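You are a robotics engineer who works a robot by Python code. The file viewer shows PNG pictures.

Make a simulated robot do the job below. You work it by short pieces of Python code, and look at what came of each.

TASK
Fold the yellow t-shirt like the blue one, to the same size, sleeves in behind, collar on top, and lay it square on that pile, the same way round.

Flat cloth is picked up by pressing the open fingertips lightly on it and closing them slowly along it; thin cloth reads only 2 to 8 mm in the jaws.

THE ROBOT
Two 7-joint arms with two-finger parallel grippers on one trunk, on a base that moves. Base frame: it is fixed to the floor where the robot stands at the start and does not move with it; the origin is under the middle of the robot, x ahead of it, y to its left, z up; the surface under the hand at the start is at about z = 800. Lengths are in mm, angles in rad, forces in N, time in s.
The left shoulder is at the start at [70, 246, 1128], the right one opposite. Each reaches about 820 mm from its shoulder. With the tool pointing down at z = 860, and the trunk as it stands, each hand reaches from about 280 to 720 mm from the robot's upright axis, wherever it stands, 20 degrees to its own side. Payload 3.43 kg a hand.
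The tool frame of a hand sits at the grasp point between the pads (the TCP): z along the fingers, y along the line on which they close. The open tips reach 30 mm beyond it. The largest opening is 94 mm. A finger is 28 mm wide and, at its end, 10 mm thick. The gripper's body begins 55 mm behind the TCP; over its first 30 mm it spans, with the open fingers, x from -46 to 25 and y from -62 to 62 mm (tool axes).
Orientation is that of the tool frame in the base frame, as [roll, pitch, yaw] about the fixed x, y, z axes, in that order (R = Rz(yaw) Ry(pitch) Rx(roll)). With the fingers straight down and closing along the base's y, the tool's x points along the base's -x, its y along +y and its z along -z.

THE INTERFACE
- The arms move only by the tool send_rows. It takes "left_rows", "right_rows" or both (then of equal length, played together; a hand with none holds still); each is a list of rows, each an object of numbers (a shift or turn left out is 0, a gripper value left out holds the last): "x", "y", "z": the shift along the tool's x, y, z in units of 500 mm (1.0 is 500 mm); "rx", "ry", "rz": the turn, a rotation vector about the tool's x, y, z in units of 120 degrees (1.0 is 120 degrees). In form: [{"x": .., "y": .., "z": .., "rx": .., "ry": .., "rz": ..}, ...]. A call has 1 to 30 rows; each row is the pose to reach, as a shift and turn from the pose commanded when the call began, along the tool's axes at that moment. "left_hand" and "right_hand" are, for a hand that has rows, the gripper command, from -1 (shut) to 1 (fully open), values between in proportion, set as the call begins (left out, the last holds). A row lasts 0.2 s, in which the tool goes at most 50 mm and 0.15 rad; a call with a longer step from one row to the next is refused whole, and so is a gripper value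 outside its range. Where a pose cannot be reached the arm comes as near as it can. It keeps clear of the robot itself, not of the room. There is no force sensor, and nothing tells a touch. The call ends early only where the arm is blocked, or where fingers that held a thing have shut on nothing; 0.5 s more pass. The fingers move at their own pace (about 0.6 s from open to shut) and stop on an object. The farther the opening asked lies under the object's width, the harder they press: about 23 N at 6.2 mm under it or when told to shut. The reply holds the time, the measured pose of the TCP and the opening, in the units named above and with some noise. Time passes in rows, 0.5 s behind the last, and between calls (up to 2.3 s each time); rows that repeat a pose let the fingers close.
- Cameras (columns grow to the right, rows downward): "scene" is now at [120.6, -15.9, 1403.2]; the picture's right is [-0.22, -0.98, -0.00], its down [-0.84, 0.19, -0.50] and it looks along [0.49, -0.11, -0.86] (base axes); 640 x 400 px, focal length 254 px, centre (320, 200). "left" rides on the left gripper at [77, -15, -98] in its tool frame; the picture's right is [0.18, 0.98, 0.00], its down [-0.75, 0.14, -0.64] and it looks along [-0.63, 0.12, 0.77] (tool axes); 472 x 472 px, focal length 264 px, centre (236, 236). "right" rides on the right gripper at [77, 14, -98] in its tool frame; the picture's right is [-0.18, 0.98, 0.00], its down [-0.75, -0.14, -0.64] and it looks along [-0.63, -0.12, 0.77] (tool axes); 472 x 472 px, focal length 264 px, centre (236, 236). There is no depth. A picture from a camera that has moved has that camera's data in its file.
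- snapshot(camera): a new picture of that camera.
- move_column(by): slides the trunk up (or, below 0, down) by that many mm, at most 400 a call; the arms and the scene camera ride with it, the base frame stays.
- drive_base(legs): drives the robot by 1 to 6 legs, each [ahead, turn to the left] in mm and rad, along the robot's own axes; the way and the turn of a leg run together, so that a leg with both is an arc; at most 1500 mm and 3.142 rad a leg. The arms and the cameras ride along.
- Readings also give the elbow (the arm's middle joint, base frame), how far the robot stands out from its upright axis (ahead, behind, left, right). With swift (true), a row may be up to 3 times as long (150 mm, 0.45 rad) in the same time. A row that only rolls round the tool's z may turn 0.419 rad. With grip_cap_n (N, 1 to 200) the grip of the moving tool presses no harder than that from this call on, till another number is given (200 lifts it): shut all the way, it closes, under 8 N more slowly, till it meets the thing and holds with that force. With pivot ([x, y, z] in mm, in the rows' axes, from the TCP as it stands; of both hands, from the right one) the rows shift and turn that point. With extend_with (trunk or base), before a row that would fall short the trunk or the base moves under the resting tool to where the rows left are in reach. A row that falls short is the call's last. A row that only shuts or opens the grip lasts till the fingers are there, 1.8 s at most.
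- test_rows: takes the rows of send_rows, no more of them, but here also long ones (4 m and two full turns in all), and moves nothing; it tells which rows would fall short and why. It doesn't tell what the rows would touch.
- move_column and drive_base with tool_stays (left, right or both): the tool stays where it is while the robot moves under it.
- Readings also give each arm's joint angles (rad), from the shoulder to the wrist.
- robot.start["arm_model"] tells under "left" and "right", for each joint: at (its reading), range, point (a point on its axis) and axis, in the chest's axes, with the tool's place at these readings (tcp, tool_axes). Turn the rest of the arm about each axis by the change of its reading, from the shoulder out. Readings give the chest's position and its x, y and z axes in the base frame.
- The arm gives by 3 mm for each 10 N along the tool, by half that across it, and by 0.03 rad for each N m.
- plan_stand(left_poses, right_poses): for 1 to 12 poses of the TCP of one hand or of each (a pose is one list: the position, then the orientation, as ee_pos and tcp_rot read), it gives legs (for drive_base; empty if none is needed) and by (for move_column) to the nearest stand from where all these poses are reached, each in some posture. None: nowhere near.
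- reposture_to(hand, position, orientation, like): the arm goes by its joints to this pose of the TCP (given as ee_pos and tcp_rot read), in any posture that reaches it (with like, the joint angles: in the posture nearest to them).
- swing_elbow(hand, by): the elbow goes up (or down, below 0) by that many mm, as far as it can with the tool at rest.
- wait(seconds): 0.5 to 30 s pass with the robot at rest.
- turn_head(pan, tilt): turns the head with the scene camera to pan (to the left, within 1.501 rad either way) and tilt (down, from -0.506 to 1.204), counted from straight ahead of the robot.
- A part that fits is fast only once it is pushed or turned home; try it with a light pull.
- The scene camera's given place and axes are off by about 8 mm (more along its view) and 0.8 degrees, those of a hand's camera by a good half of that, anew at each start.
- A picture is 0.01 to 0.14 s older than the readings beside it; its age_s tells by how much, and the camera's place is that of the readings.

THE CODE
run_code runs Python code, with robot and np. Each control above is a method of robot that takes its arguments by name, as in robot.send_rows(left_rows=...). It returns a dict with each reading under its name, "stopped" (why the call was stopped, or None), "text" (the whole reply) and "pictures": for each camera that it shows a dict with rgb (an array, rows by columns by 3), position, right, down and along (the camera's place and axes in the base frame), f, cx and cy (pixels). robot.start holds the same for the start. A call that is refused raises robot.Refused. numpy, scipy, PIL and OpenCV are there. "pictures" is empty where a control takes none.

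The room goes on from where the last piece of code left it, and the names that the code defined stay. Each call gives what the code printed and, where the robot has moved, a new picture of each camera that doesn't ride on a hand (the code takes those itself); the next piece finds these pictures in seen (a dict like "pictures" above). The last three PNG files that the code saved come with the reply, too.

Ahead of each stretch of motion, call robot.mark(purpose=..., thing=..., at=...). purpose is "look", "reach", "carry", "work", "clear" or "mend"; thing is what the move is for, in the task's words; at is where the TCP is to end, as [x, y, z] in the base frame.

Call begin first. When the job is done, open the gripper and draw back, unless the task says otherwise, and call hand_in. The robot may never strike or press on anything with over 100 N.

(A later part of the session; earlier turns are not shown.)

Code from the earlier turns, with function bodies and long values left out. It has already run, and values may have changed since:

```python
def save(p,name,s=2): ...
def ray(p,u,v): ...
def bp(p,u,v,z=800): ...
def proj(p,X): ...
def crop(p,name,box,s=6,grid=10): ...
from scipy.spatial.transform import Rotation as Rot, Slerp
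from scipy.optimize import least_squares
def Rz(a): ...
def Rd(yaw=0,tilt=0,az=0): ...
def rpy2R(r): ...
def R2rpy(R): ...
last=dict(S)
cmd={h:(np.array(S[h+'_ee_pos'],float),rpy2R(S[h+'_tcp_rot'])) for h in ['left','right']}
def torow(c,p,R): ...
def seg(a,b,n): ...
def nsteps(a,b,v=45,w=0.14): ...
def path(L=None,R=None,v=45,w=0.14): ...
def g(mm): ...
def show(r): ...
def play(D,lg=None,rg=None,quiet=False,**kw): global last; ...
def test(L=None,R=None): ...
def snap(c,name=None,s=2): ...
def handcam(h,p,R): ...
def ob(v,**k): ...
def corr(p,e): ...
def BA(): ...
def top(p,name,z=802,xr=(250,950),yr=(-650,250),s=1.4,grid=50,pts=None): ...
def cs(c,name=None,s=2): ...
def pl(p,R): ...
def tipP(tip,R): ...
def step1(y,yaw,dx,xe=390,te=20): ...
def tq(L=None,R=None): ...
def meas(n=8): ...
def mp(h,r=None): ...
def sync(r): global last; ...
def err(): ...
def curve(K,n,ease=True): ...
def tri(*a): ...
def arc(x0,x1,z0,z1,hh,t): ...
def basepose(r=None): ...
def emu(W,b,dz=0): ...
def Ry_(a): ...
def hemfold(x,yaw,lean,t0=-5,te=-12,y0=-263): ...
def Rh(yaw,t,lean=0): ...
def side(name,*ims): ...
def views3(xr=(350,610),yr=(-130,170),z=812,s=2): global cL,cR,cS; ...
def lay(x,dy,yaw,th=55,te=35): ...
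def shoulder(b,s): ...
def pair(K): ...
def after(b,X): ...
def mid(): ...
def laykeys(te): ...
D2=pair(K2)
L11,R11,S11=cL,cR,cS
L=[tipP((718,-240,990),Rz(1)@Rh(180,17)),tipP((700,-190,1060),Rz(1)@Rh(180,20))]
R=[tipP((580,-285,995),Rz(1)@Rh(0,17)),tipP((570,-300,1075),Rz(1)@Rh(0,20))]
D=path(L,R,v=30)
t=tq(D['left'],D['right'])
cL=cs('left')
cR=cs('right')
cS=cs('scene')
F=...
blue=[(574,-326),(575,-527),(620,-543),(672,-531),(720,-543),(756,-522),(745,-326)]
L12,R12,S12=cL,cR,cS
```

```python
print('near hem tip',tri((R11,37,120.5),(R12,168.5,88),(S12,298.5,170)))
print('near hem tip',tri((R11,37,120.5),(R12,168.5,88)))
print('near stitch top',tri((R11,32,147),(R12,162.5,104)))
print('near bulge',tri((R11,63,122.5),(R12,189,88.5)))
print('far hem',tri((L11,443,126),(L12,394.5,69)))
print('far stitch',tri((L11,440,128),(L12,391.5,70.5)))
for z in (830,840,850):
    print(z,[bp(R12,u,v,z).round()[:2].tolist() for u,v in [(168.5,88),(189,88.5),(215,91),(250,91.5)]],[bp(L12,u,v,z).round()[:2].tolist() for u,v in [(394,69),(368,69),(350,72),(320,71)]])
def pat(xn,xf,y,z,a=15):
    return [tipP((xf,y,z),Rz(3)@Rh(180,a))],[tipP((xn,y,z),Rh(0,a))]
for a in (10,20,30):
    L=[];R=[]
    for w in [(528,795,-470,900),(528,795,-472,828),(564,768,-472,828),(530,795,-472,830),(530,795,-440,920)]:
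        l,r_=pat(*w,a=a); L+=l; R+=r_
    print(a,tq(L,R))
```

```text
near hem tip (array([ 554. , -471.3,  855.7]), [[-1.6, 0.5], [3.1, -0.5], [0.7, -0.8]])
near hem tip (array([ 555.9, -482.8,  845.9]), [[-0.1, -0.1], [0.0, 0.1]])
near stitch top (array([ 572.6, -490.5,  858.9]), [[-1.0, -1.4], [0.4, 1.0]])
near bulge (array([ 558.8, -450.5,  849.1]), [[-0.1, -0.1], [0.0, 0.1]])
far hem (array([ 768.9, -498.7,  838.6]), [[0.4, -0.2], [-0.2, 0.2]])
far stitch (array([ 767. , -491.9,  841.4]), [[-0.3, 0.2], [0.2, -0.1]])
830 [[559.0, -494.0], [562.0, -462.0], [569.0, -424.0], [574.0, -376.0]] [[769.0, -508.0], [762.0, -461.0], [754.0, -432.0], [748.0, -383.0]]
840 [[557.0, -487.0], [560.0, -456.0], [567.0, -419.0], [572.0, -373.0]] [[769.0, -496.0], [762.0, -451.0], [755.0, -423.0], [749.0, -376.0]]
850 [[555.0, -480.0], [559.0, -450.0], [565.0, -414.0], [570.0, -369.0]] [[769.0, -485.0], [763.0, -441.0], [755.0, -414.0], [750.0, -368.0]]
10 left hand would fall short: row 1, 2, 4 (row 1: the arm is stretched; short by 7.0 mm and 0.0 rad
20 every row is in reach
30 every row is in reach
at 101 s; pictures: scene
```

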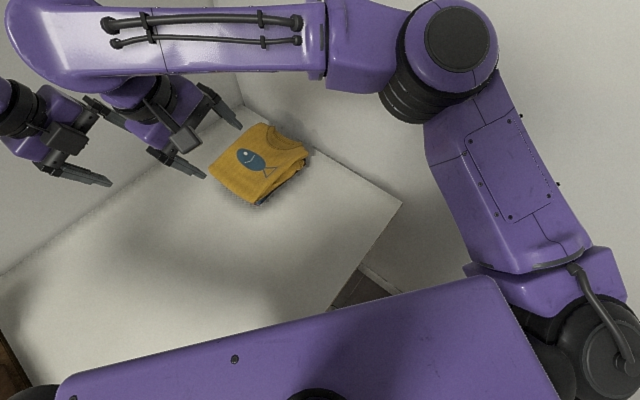

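```python
AM=robot.start['arm_model']
def fk(h,q,r=None):
    r=r or last; m=AM[h]; R=np.eye(3); t=np.zeros(3); pts=[]; axs=[]
    for i in range(7):
        p=R@np.array(m['point'][i])+t; a=R@np.array(m['axis'][i]); a/=np.linalg.norm(a); pts.append(p); axs.append(a)
        Q=Rot.from_rotvec(a*(q[i]-m['at'][i])).as_matrix(); R=Q@R; t=Q@(t-p)+p
    C=np.array(r['chest axes']).T; c=np.array(r['chest position'])
    T=C@(R@np.array(m['tcp'])+t)+c; RT=C@R@np.array(m['tool_axes']).T
    return T,RT,[C@p+c for p in pts],[C@a for a in axs]
def track(h,q,poses,Wt=np.ones(7)):
    q=np.array(q,float); out=[]
    for p,R in poses:
        for _ in range(25):
            T,RT,pts,axs=fk(h,q)
            e=np.r_[(p-T)/300,Rot.from_matrix(R@RT.T).as_rotvec()]
            J=np.array([np.r_[np.cross(a,T-pt)/300,a] for pt,a in zip(pts,axs)]).T
            q=q+0.5*np.linalg.pinv(J,1e-3)@e
        out.append((q.copy(),fk(h,q)[2][3]))
    return out
T,RT,pts,_=fk('right',last['right_joint angles']); print(T.round(),last['right_ee_pos'],pts[3].round(),last['right_elbow'])
# check against the lay-down that was run
o=track('right',[2.103,0.079,1.107,1.349,-1.018,-2.063,1.112],D2['right']); print(o[8][1].round(),'was (316,-454,1234)',o[-1][1].round(),'was (358,-395,1141)')
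for a in (20,30):
    W=[tipP((535,-420,960),Rh(0,a)),tipP((528,-472,885),Rh(0,a)),tipP((528,-474,827),Rh(0,a)),tipP((558,-474,827),Rh(0,a))]
    Dd=path(R=W,v=30)['right']; o=track('right',last['right_joint angles'],Dd)
    print(a,[x[1].round().tolist() for x in o[::2]],o[-1][0].round(2))
```

```text
[ 573. -291. 1102.] [572.6, -291.7, 1102.4] [ 312. -438. 1258.] [311.0, -438.0, 1258.0]
[ 315. -452. 1237.] was (316,-454,1234) [ 358. -375. 1173.] was (358,-395,1141)
20 [[306.0, -460.0, 1249.0], [293.0, -498.0, 1224.0], [276.0, -531.0, 1197.0], [260.0, -552.0, 1168.0], [249.0, -565.0, 1141.0], [243.0, -569.0, 1111.0], [264.0, -550.0, 1091.0]] [ 1.46  0.27  1.45  1.5  -1.33 -1.95  1.22]
30 [[307.0, -456.0, 1252.0], [298.0, -486.0, 1233.0], [287.0, -512.0, 1212.0], [277.0, -533.0, 1186.0], [267.0, -548.0, 1159.0], [264.0, -554.0, 1127.0], [282.0, -535.0, 1104.0]] [ 1.51  0.18  1.33  1.5  -1.35 -2.01  1.35]
at 101 s; pictures: none, as the robot has not moved
```

```python
def ik_elbow(h,q0,p,R,ey):
    rg=np.array(AM[h]['range'])
    def f(q):
        T,RT,pts,_=fk(h,q)
        return np.r_[(T-p),200*Rot.from_matrix(R@RT.T).as_rotvec(),0.2*(pts[3][1]-ey),0.01*(q-q0)]
    s=least_squares(f,np.clip(q0,rg[:,0]+.03,rg[:,1]-.03),bounds=(rg[:,0]+.02,rg[:,1]-.02)); return s.x,np.abs(s.fun[:6]).max()
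q0=np.array(last['right_joint angles'])
a=24
hov=tipP((528,-462,915),Rh(0,a))
W=[tipP((528,-474,870),Rh(0,a)),tipP((528,-474,827),Rh(0,a)),tipP((558,-474,827),Rh(0,a)),tipP((530,-474,830),Rh(0,a)),tipP((530,-450,920),Rh(0,a)),tipP((550,-330,1040),Rh(0,20))]
cur=hov; Dd=[]
for w in W: Dd+=seg(cur,w,nsteps(cur,w,25)); cur=w
for ey in (-380,-410,-440):
    q,e=ik_elbow('right',q0,*hov,ey); o=track('right',q,Dd); Q=np.array([x[0] for x in o]); EL=np.array([x[1] for x in o])
    J=[fk('right',q0+(q-q0)*t) for t in np.linspace(0,1,9)]
    print(ey,q.round(2),round(e,2),'elbow',fk('right',q)[2][3].round(),'min y',EL[:,1].min().round(),'q2 min',Q[:,1].min().round(2),'q6 min',Q[:,5].min().round(2))
    print('   joint way: elbow min y',min(j[2][3][1] for j in J).round(),'tcp',[j[0].round().tolist() for j in J[::2]])
```

```text
-380 [ 2.51 -0.26  0.56  1.71 -0.48 -1.03  0.71] 0.0 elbow [ 273. -380. 1334.] min y -384.0 q2 min -0.38 q6 min -1.48
   joint way: elbow min y -438.0 tcp [[573.0, -291.0, 1102.0], [558.0, -289.0, 1043.0], [547.0, -318.0, 991.0], [538.0, -374.0, 954.0], [528.0, -450.0, 942.0]]
-410 [ 2.44 -0.16  0.63  1.71 -0.61 -1.12  0.82] 0.0 elbow [ 270. -410. 1328.] min y -414.0 q2 min -0.28 q6 min -1.54
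   joint way: elbow min y -438.0 tcp [[573.0, -291.0, 1102.0], [563.0, -299.0, 1049.0], [553.0, -330.0, 1000.0], [543.0, -383.0, 963.0], [528.0, -450.0, 942.0]]
-440 [ 2.36 -0.07  0.71  1.71 -0.72 -1.23  0.93] 0.0 elbow [ 267. -440. 1317.] min y -445.0 q2 min -0.19 q6 min -1.6
   joint way: elbow min y -440.0 tcp [[573.0, -291.0, 1102.0], [566.0, -308.0, 1054.0], [558.0, -342.0, 1008.0], [546.0, -391.0, 970.0], [528.0, -450.0, 942.0]]
at 101 s; pictures: none, as the robot has not moved
```

```python
q,e=ik_elbow('right',q0,*hov,-410)
robot.mark(purpose='reach',thing='folded yellow t-shirt, flared sides of the hem half',at=[528,-464,854])
r=robot.reposture_to(hand='right',position=[float(x) for x in hov[0]],orientation=[float(x) for x in R2rpy(hov[1])],like=[float(x) for x in q])
show(r); sync(r)
RLp=Rz(3)@Rh(180,24); RRp=Rh(0,24)
if r['right_elbow'][1]>-450 and not r['stopped']:
    KL=curve([tuple(cmd['left'][0]+30*cmd['left'][1][:,2]),(770,-390,985),(794,-472,900),(794,-483,827)],14)
    KR=curve([(528,-462,915),(528,-472,870),(528,-476,827)],14)
    sl=seg(cmd['left'],(cmd['left'][0],RLp),8)
    D={'left':[tipP(k,sl[min(i,7)][1]) for i,k in enumerate(KL)],'right':[tipP(k,RRp) for k in KR]}
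    t=tq(D['left'],D['right']); print(t)
    if t.startswith('every'):
        r=play(D,lg=20,rg=20); err()
cL=cs('left','a.png'); cR=cs('right','b.png'); cS=cs('scene')
```

```text
t 103.7 stopped None
  left [702.2, -182.2, 1086.4] [2.793, 0.002, 0.017] gap 93.9 elbow [625.0, 201.0, 1189.0] q [2.274, 1.286, 1.211, 2.026, -0.689, -1.714, -1.176]
  right [528.0, -450.2, 942.4] [-2.724, -0.002, -3.138] gap 93.9 elbow [269.0, -417.0, 1326.0] q [2.424, -0.143, 0.646, 1.707, -0.628, -1.14, 0.84]
  base [178.0, -102.3, -0.683] chest [175.3, -98.2, 1127.5] out [550.0, 270.0, 590.0, 310.0]
every row is in reach
t 107.2 stopped None
  left [793.7, -470.0, 854.5] [2.723, 0.0, 0.051] gap 20.1 elbow [630.0, -107.0, 1103.0] q [1.513, 0.218, 1.271, 0.7, -0.883, -1.105, -1.721]
  right [528.1, -462.8, 854.4] [-2.723, 0.002, 3.137] gap 20.5 elbow [305.0, -430.0, 1275.0] q [2.208, -0.195, 0.56, 1.648, -0.833, -1.007, 0.937]
  base [178.0, -102.3, -0.683] chest [175.2, -98.1, 1127.9] out [760.0, 270.0, 360.0, 310.0]
left err [0.34 0.81 0.09] rot [ 0.02  0.   -0.08] gap 20.1
right err [ 0.1   1.   -0.01] rot [ 0.02 -0.11 -0.26] gap 20.5
at 107 s; pictures: scene, a.png, b.png
```

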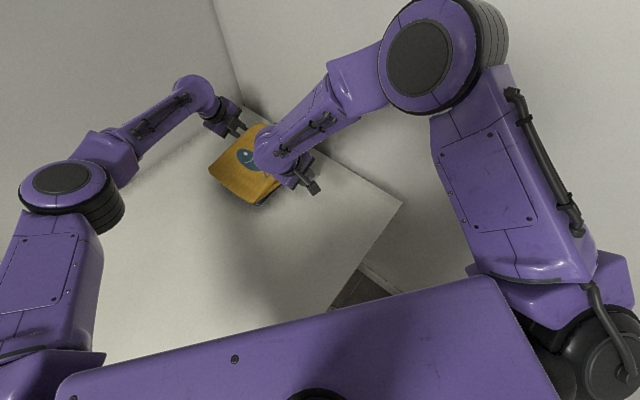

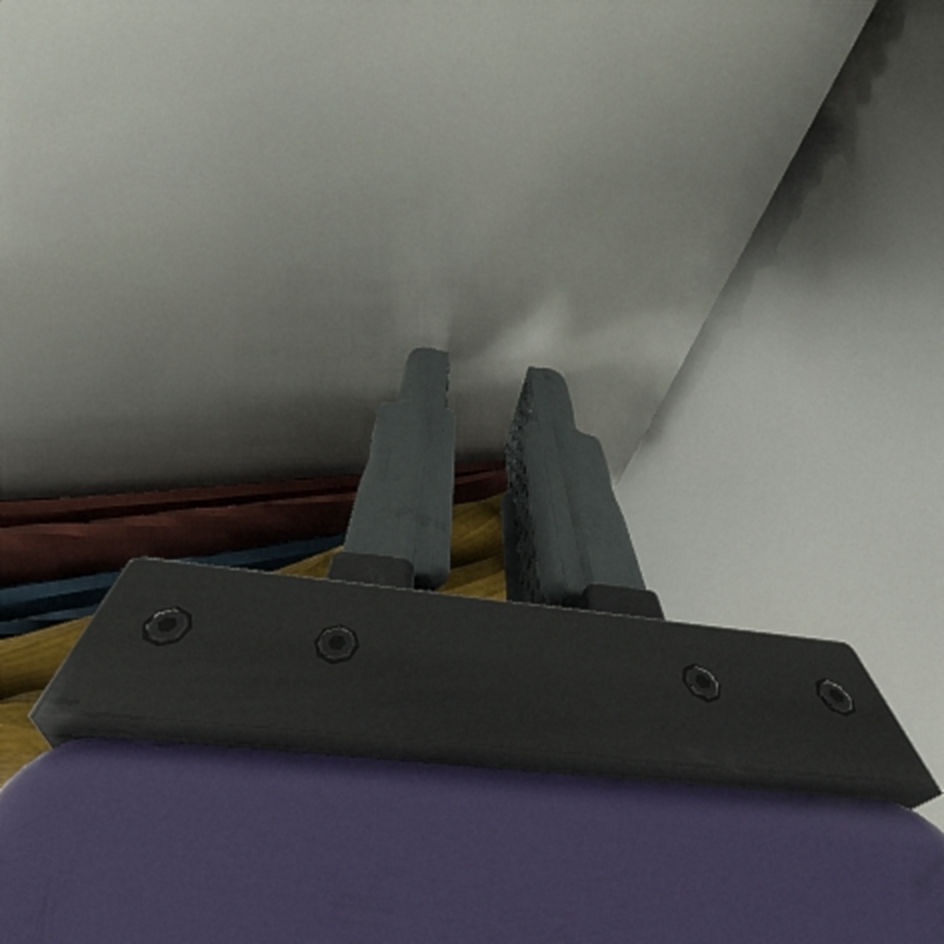

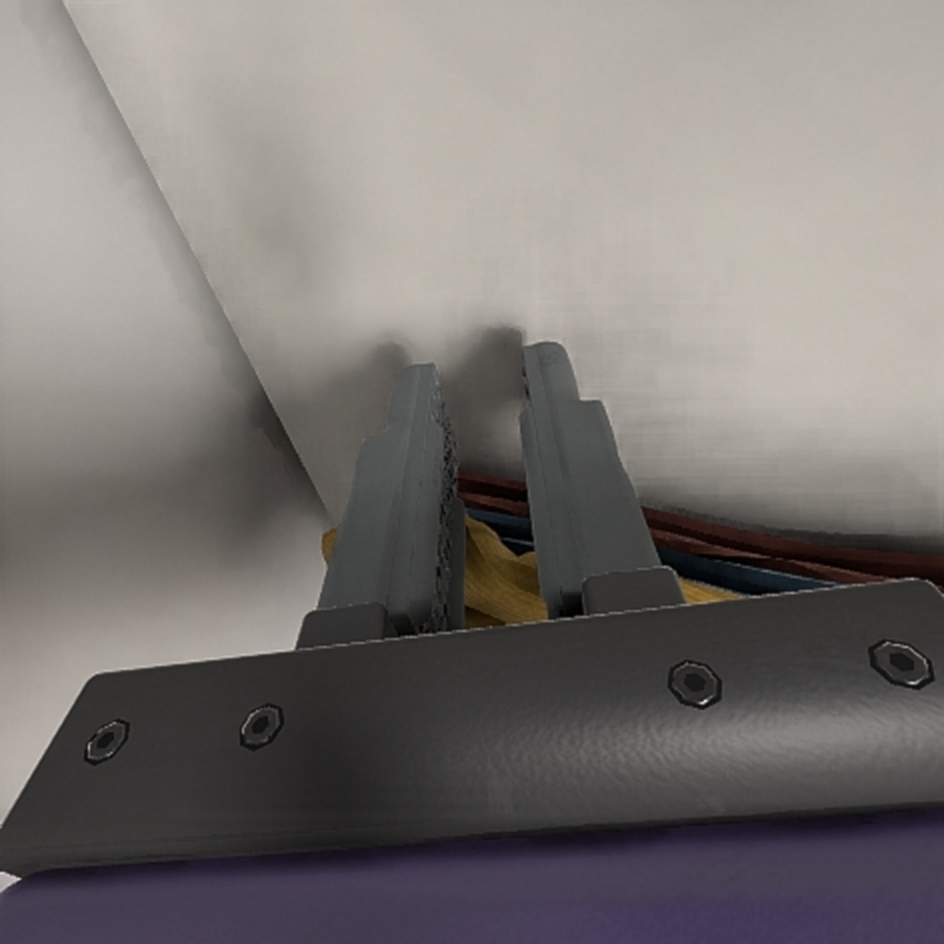

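```python
def both(W): return {'left':[tipP(a,RLp) for a,b in W],'right':[tipP(b,RRp) for a,b in W]}
Din=both([((794-25*t,-483,827),(528+33*t,-476,827)) for t in [.2,.4,.58,.74,.88,1]])
Dout=both([((774,-483,827),(555,-476,827)),((785,-483,829),(542,-476,829)),((790,-478,845),(535,-472,845)),((788,-466,875),(533,-462,875)),((782,-448,910),(535,-450,910)),((772,-425,945),(540,-436,945)),((762,-402,975),(547,-422,975)),((755,-388,995),(552,-412,995))])
t=tq(Din['left']+Dout['left'],Din['right']+Dout['right']); print(t)
o=track('right',last['right_joint angles'],Din['right']+Dout['right']); ey=min(x[1][1] for x in o); print('elbow min y',ey)
if t.startswith('every') and ey>-480:
    robot.mark(purpose='work',thing='folded yellow t-shirt, pat the flared sides in',at=list(Din['right'][-1][0]))
    r=play(Din,quiet=True); err()
    robot.mark(purpose='clear',thing='folded yellow t-shirt on the pile',at=list(Dout['right'][-1][0]))
    r=play(Dout); err()
cL=cs('left','a.png'); cR=cs('right','b.png'); cS=cs('scene')
side('c.png',*[top(c,None,xr=(530,800),yr=(-590,-280),s=2,grid=25,z=848,pts=blue) for c in (cL,cR,cS)])
```

```text
every row is in reach
elbow min y -430.47391475392715
left err [2.84 0.81 0.79] rot [ 0.04 -0.4   0.32] gap 20.1
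right err [-3.5   1.    0.09] rot [ 0.02  0.4  -0.21] gap 20.1
t 111.0 stopped None
  left [754.2, -375.7, 1022.7] [2.723, 0.0, 0.052] gap 20.1 elbow [665.0, 27.0, 1206.0] q [1.937, 0.681, 1.243, 1.449, -0.862, -1.297, -1.342]
  right [551.6, -399.0, 1022.9] [-2.723, 0.002, 3.135] gap 20.5 elbow [259.0, -399.1, 1342.0] q [2.501, -0.157, 0.815, 1.576, -0.436, -1.428, 0.902]
  base [178.0, -102.3, -0.683] chest [175.5, -98.4, 1127.7] out [660.0, 270.0, 480.0, 310.0]
left err [-0.16  0.11  0.29] rot [ 0.02  0.   -0.02] gap 20.1
right err [-0.4   0.8   0.49] rot [ 0.02 -0.11 -0.38] gap 20.5
at 111 s; pictures: scene, a.png, b.png, c.png
```

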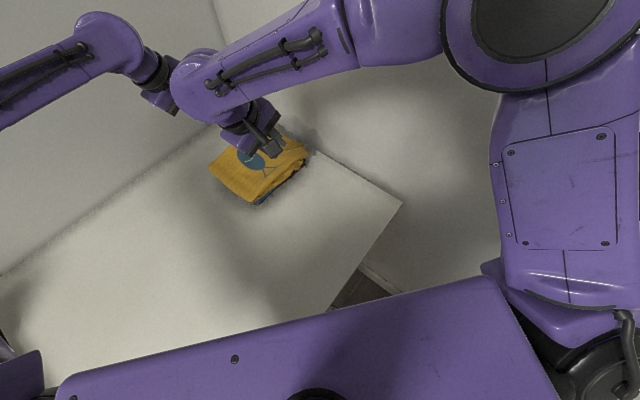

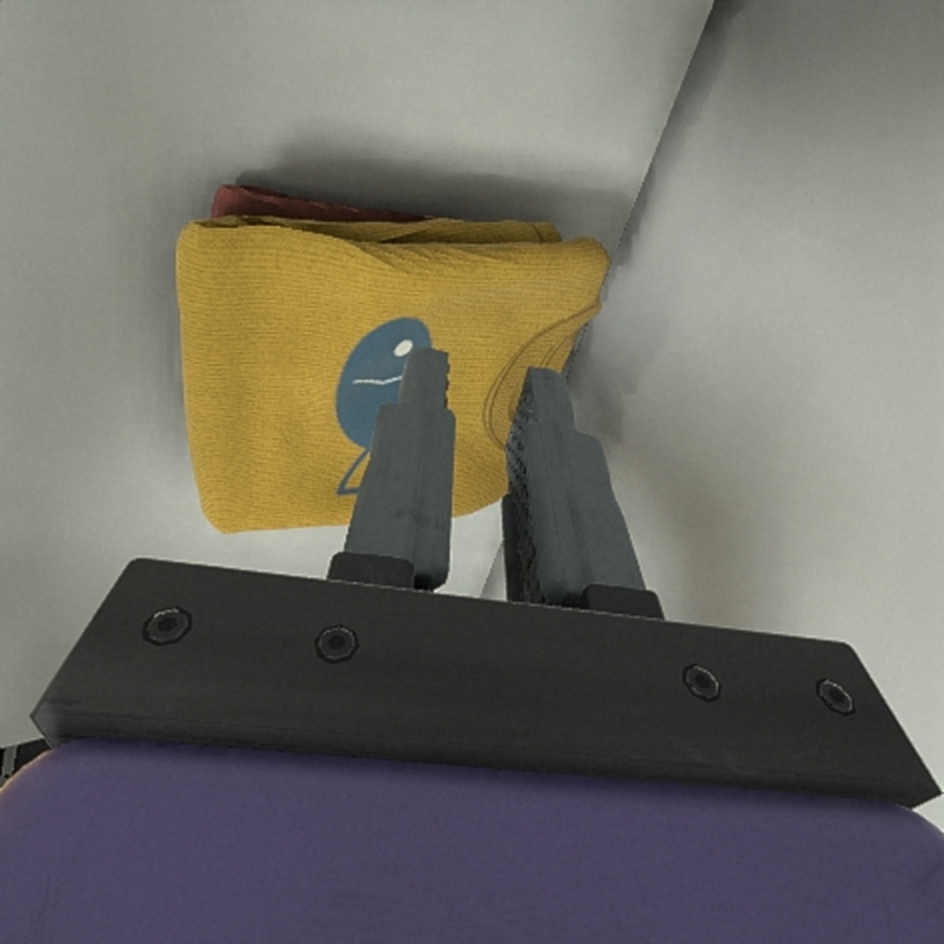

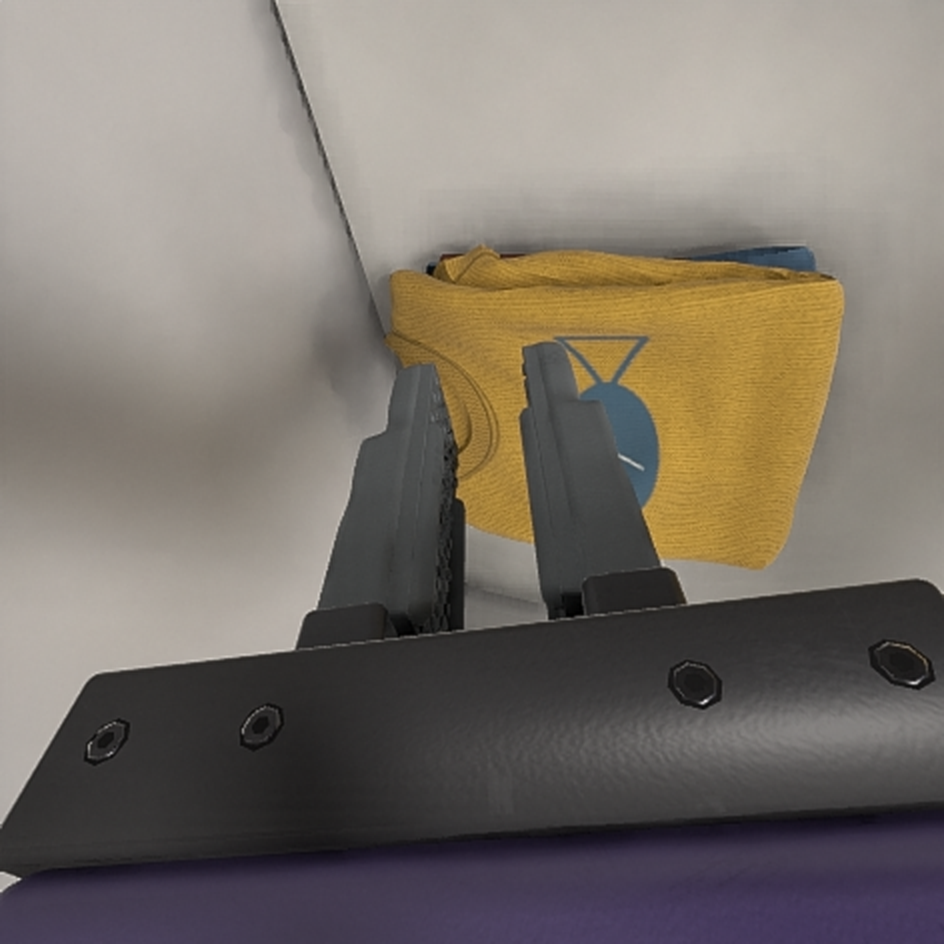

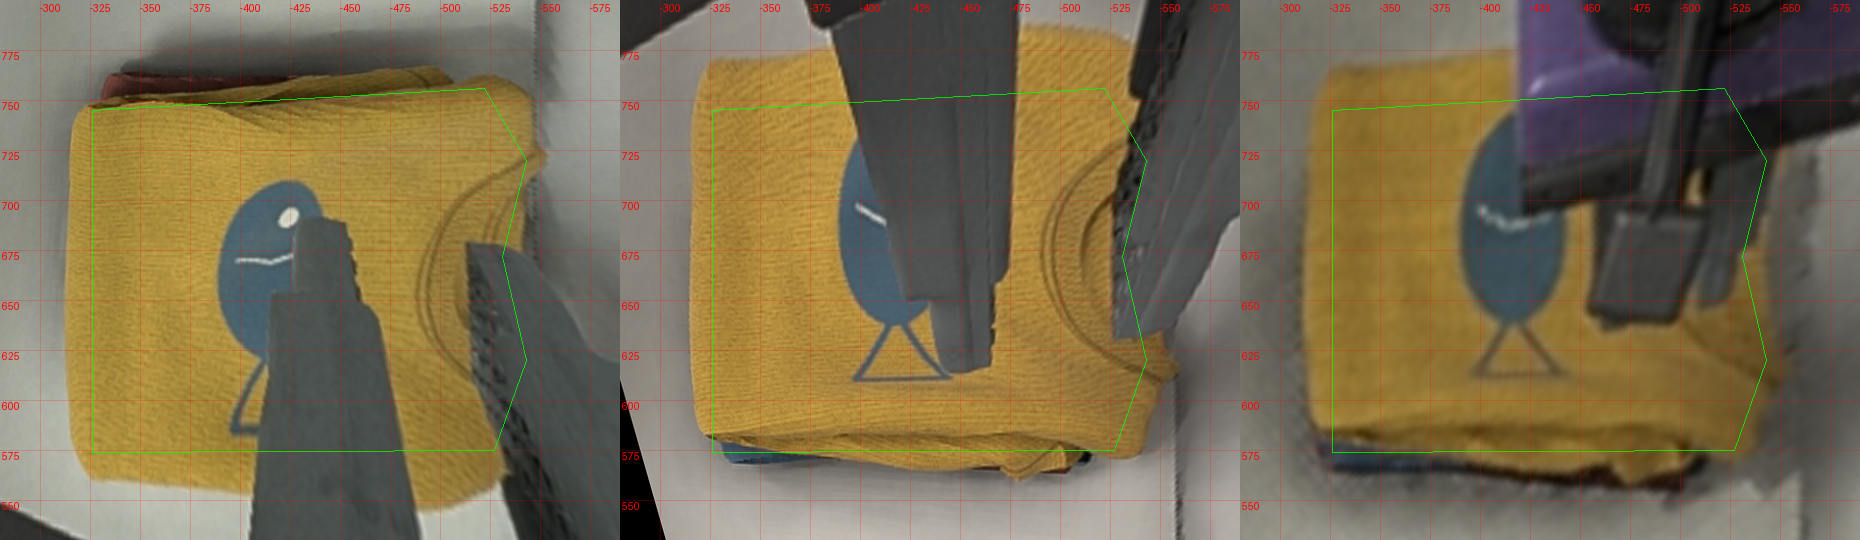

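```python
L13,R13=cL,cR
L=[tipP((700,-200,1060),Rz(3)@Rh(180,20))]; R=[tipP((562,-305,1078),Rh(0,20))]
D=path(L,R,v=30)
t=tq(D['left'],D['right']); print(t)
o=track('right',last['right_joint angles'],D['right']); ey=min(x[1][1] for x in o); print('elbow min y',ey)
if t.startswith('every') and ey>-480:
    robot.mark(purpose='clear',thing='folded yellow t-shirt on the pile',at=list(R[-1][0]))
    r=play(D,lg=94,rg=94)
cL=cs('left'); cR=cs('right'); cS=cs('scene')
side('a.png',*[top(c,None,xr=(530,800),yr=(-590,-280),s=2,grid=25,z=852,pts=blue) for c in (cL,cR,cS)])
side('b.png',*[top(c,None,xr=(530,800),yr=(-590,-280),s=2,grid=25,z=812) for c in (L12,cL)])
side('c.png',*[top(c,None,xr=(530,800),yr=(-590,-280),s=2,grid=25,z=830) for c in (S12,cS)])
```

```text
every row is in reach
elbow min y -393.1567833075384
t 113.1 stopped None
  left [699.1, -189.9, 1088.3] [2.791, -0.002, 0.056] gap 93.9 elbow [627.0, 197.0, 1194.0] q [2.288, 1.264, 1.199, 2.035, -0.709, -1.693, -1.124]
  right [562.6, -294.0, 1105.6] [-2.794, 0.002, 3.135] gap 93.9 elbow [260.0, -360.0, 1350.0] q [2.567, -0.255, 1.04, 1.356, -0.159, -1.751, 1.052]
  base [178.0, -102.3, -0.683] chest [175.6, -98.8, 1127.8] out [520.0, 270.0, 580.0, 310.0]
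at 113 s; pictures: scene, a.png, b.png, c.png
```

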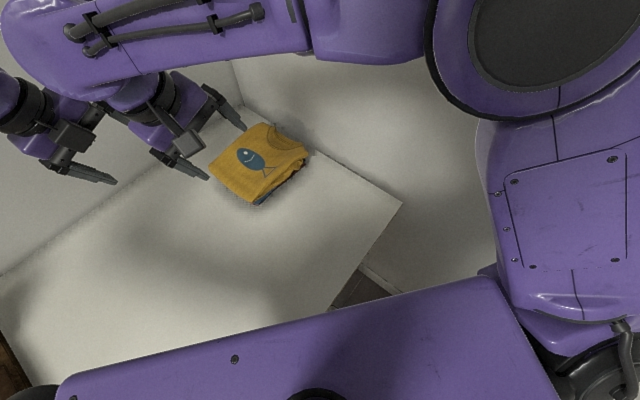

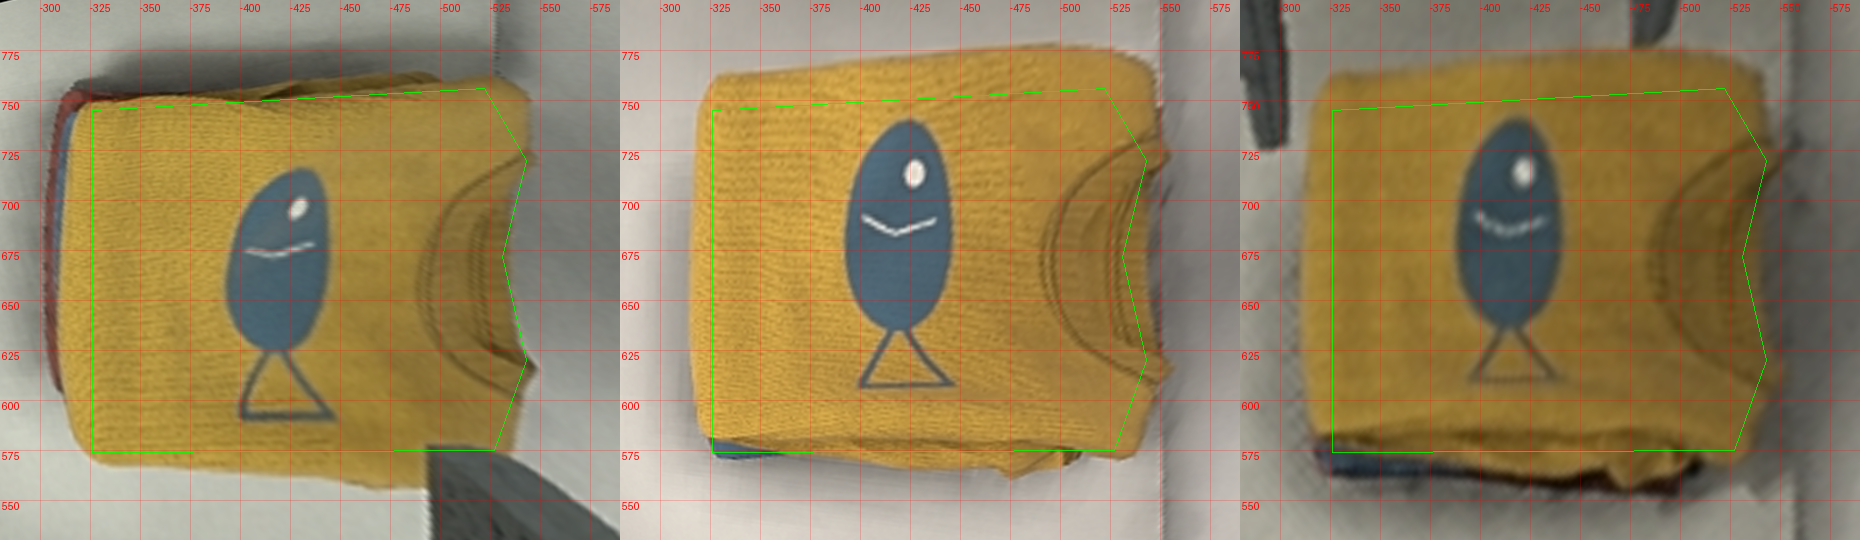

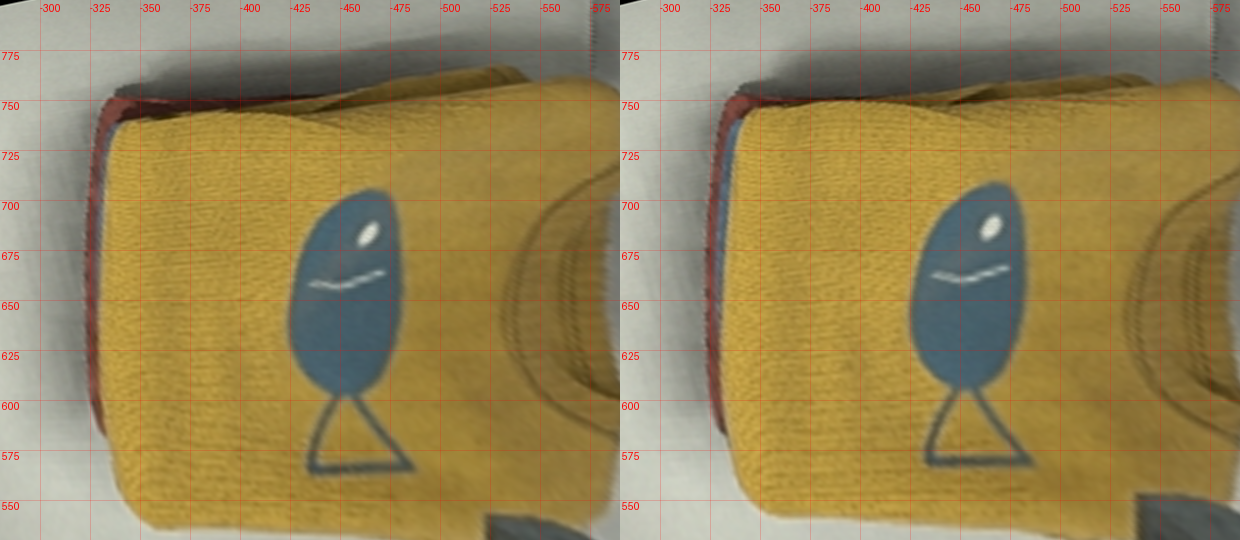

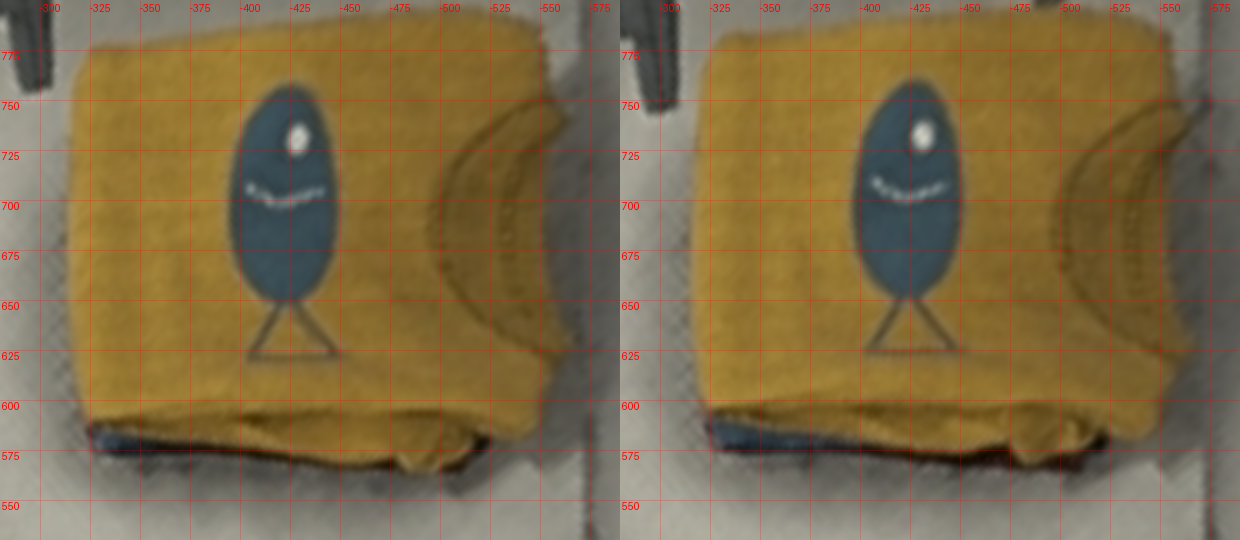

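Request:
hand_in()

```text
Handed in.
```

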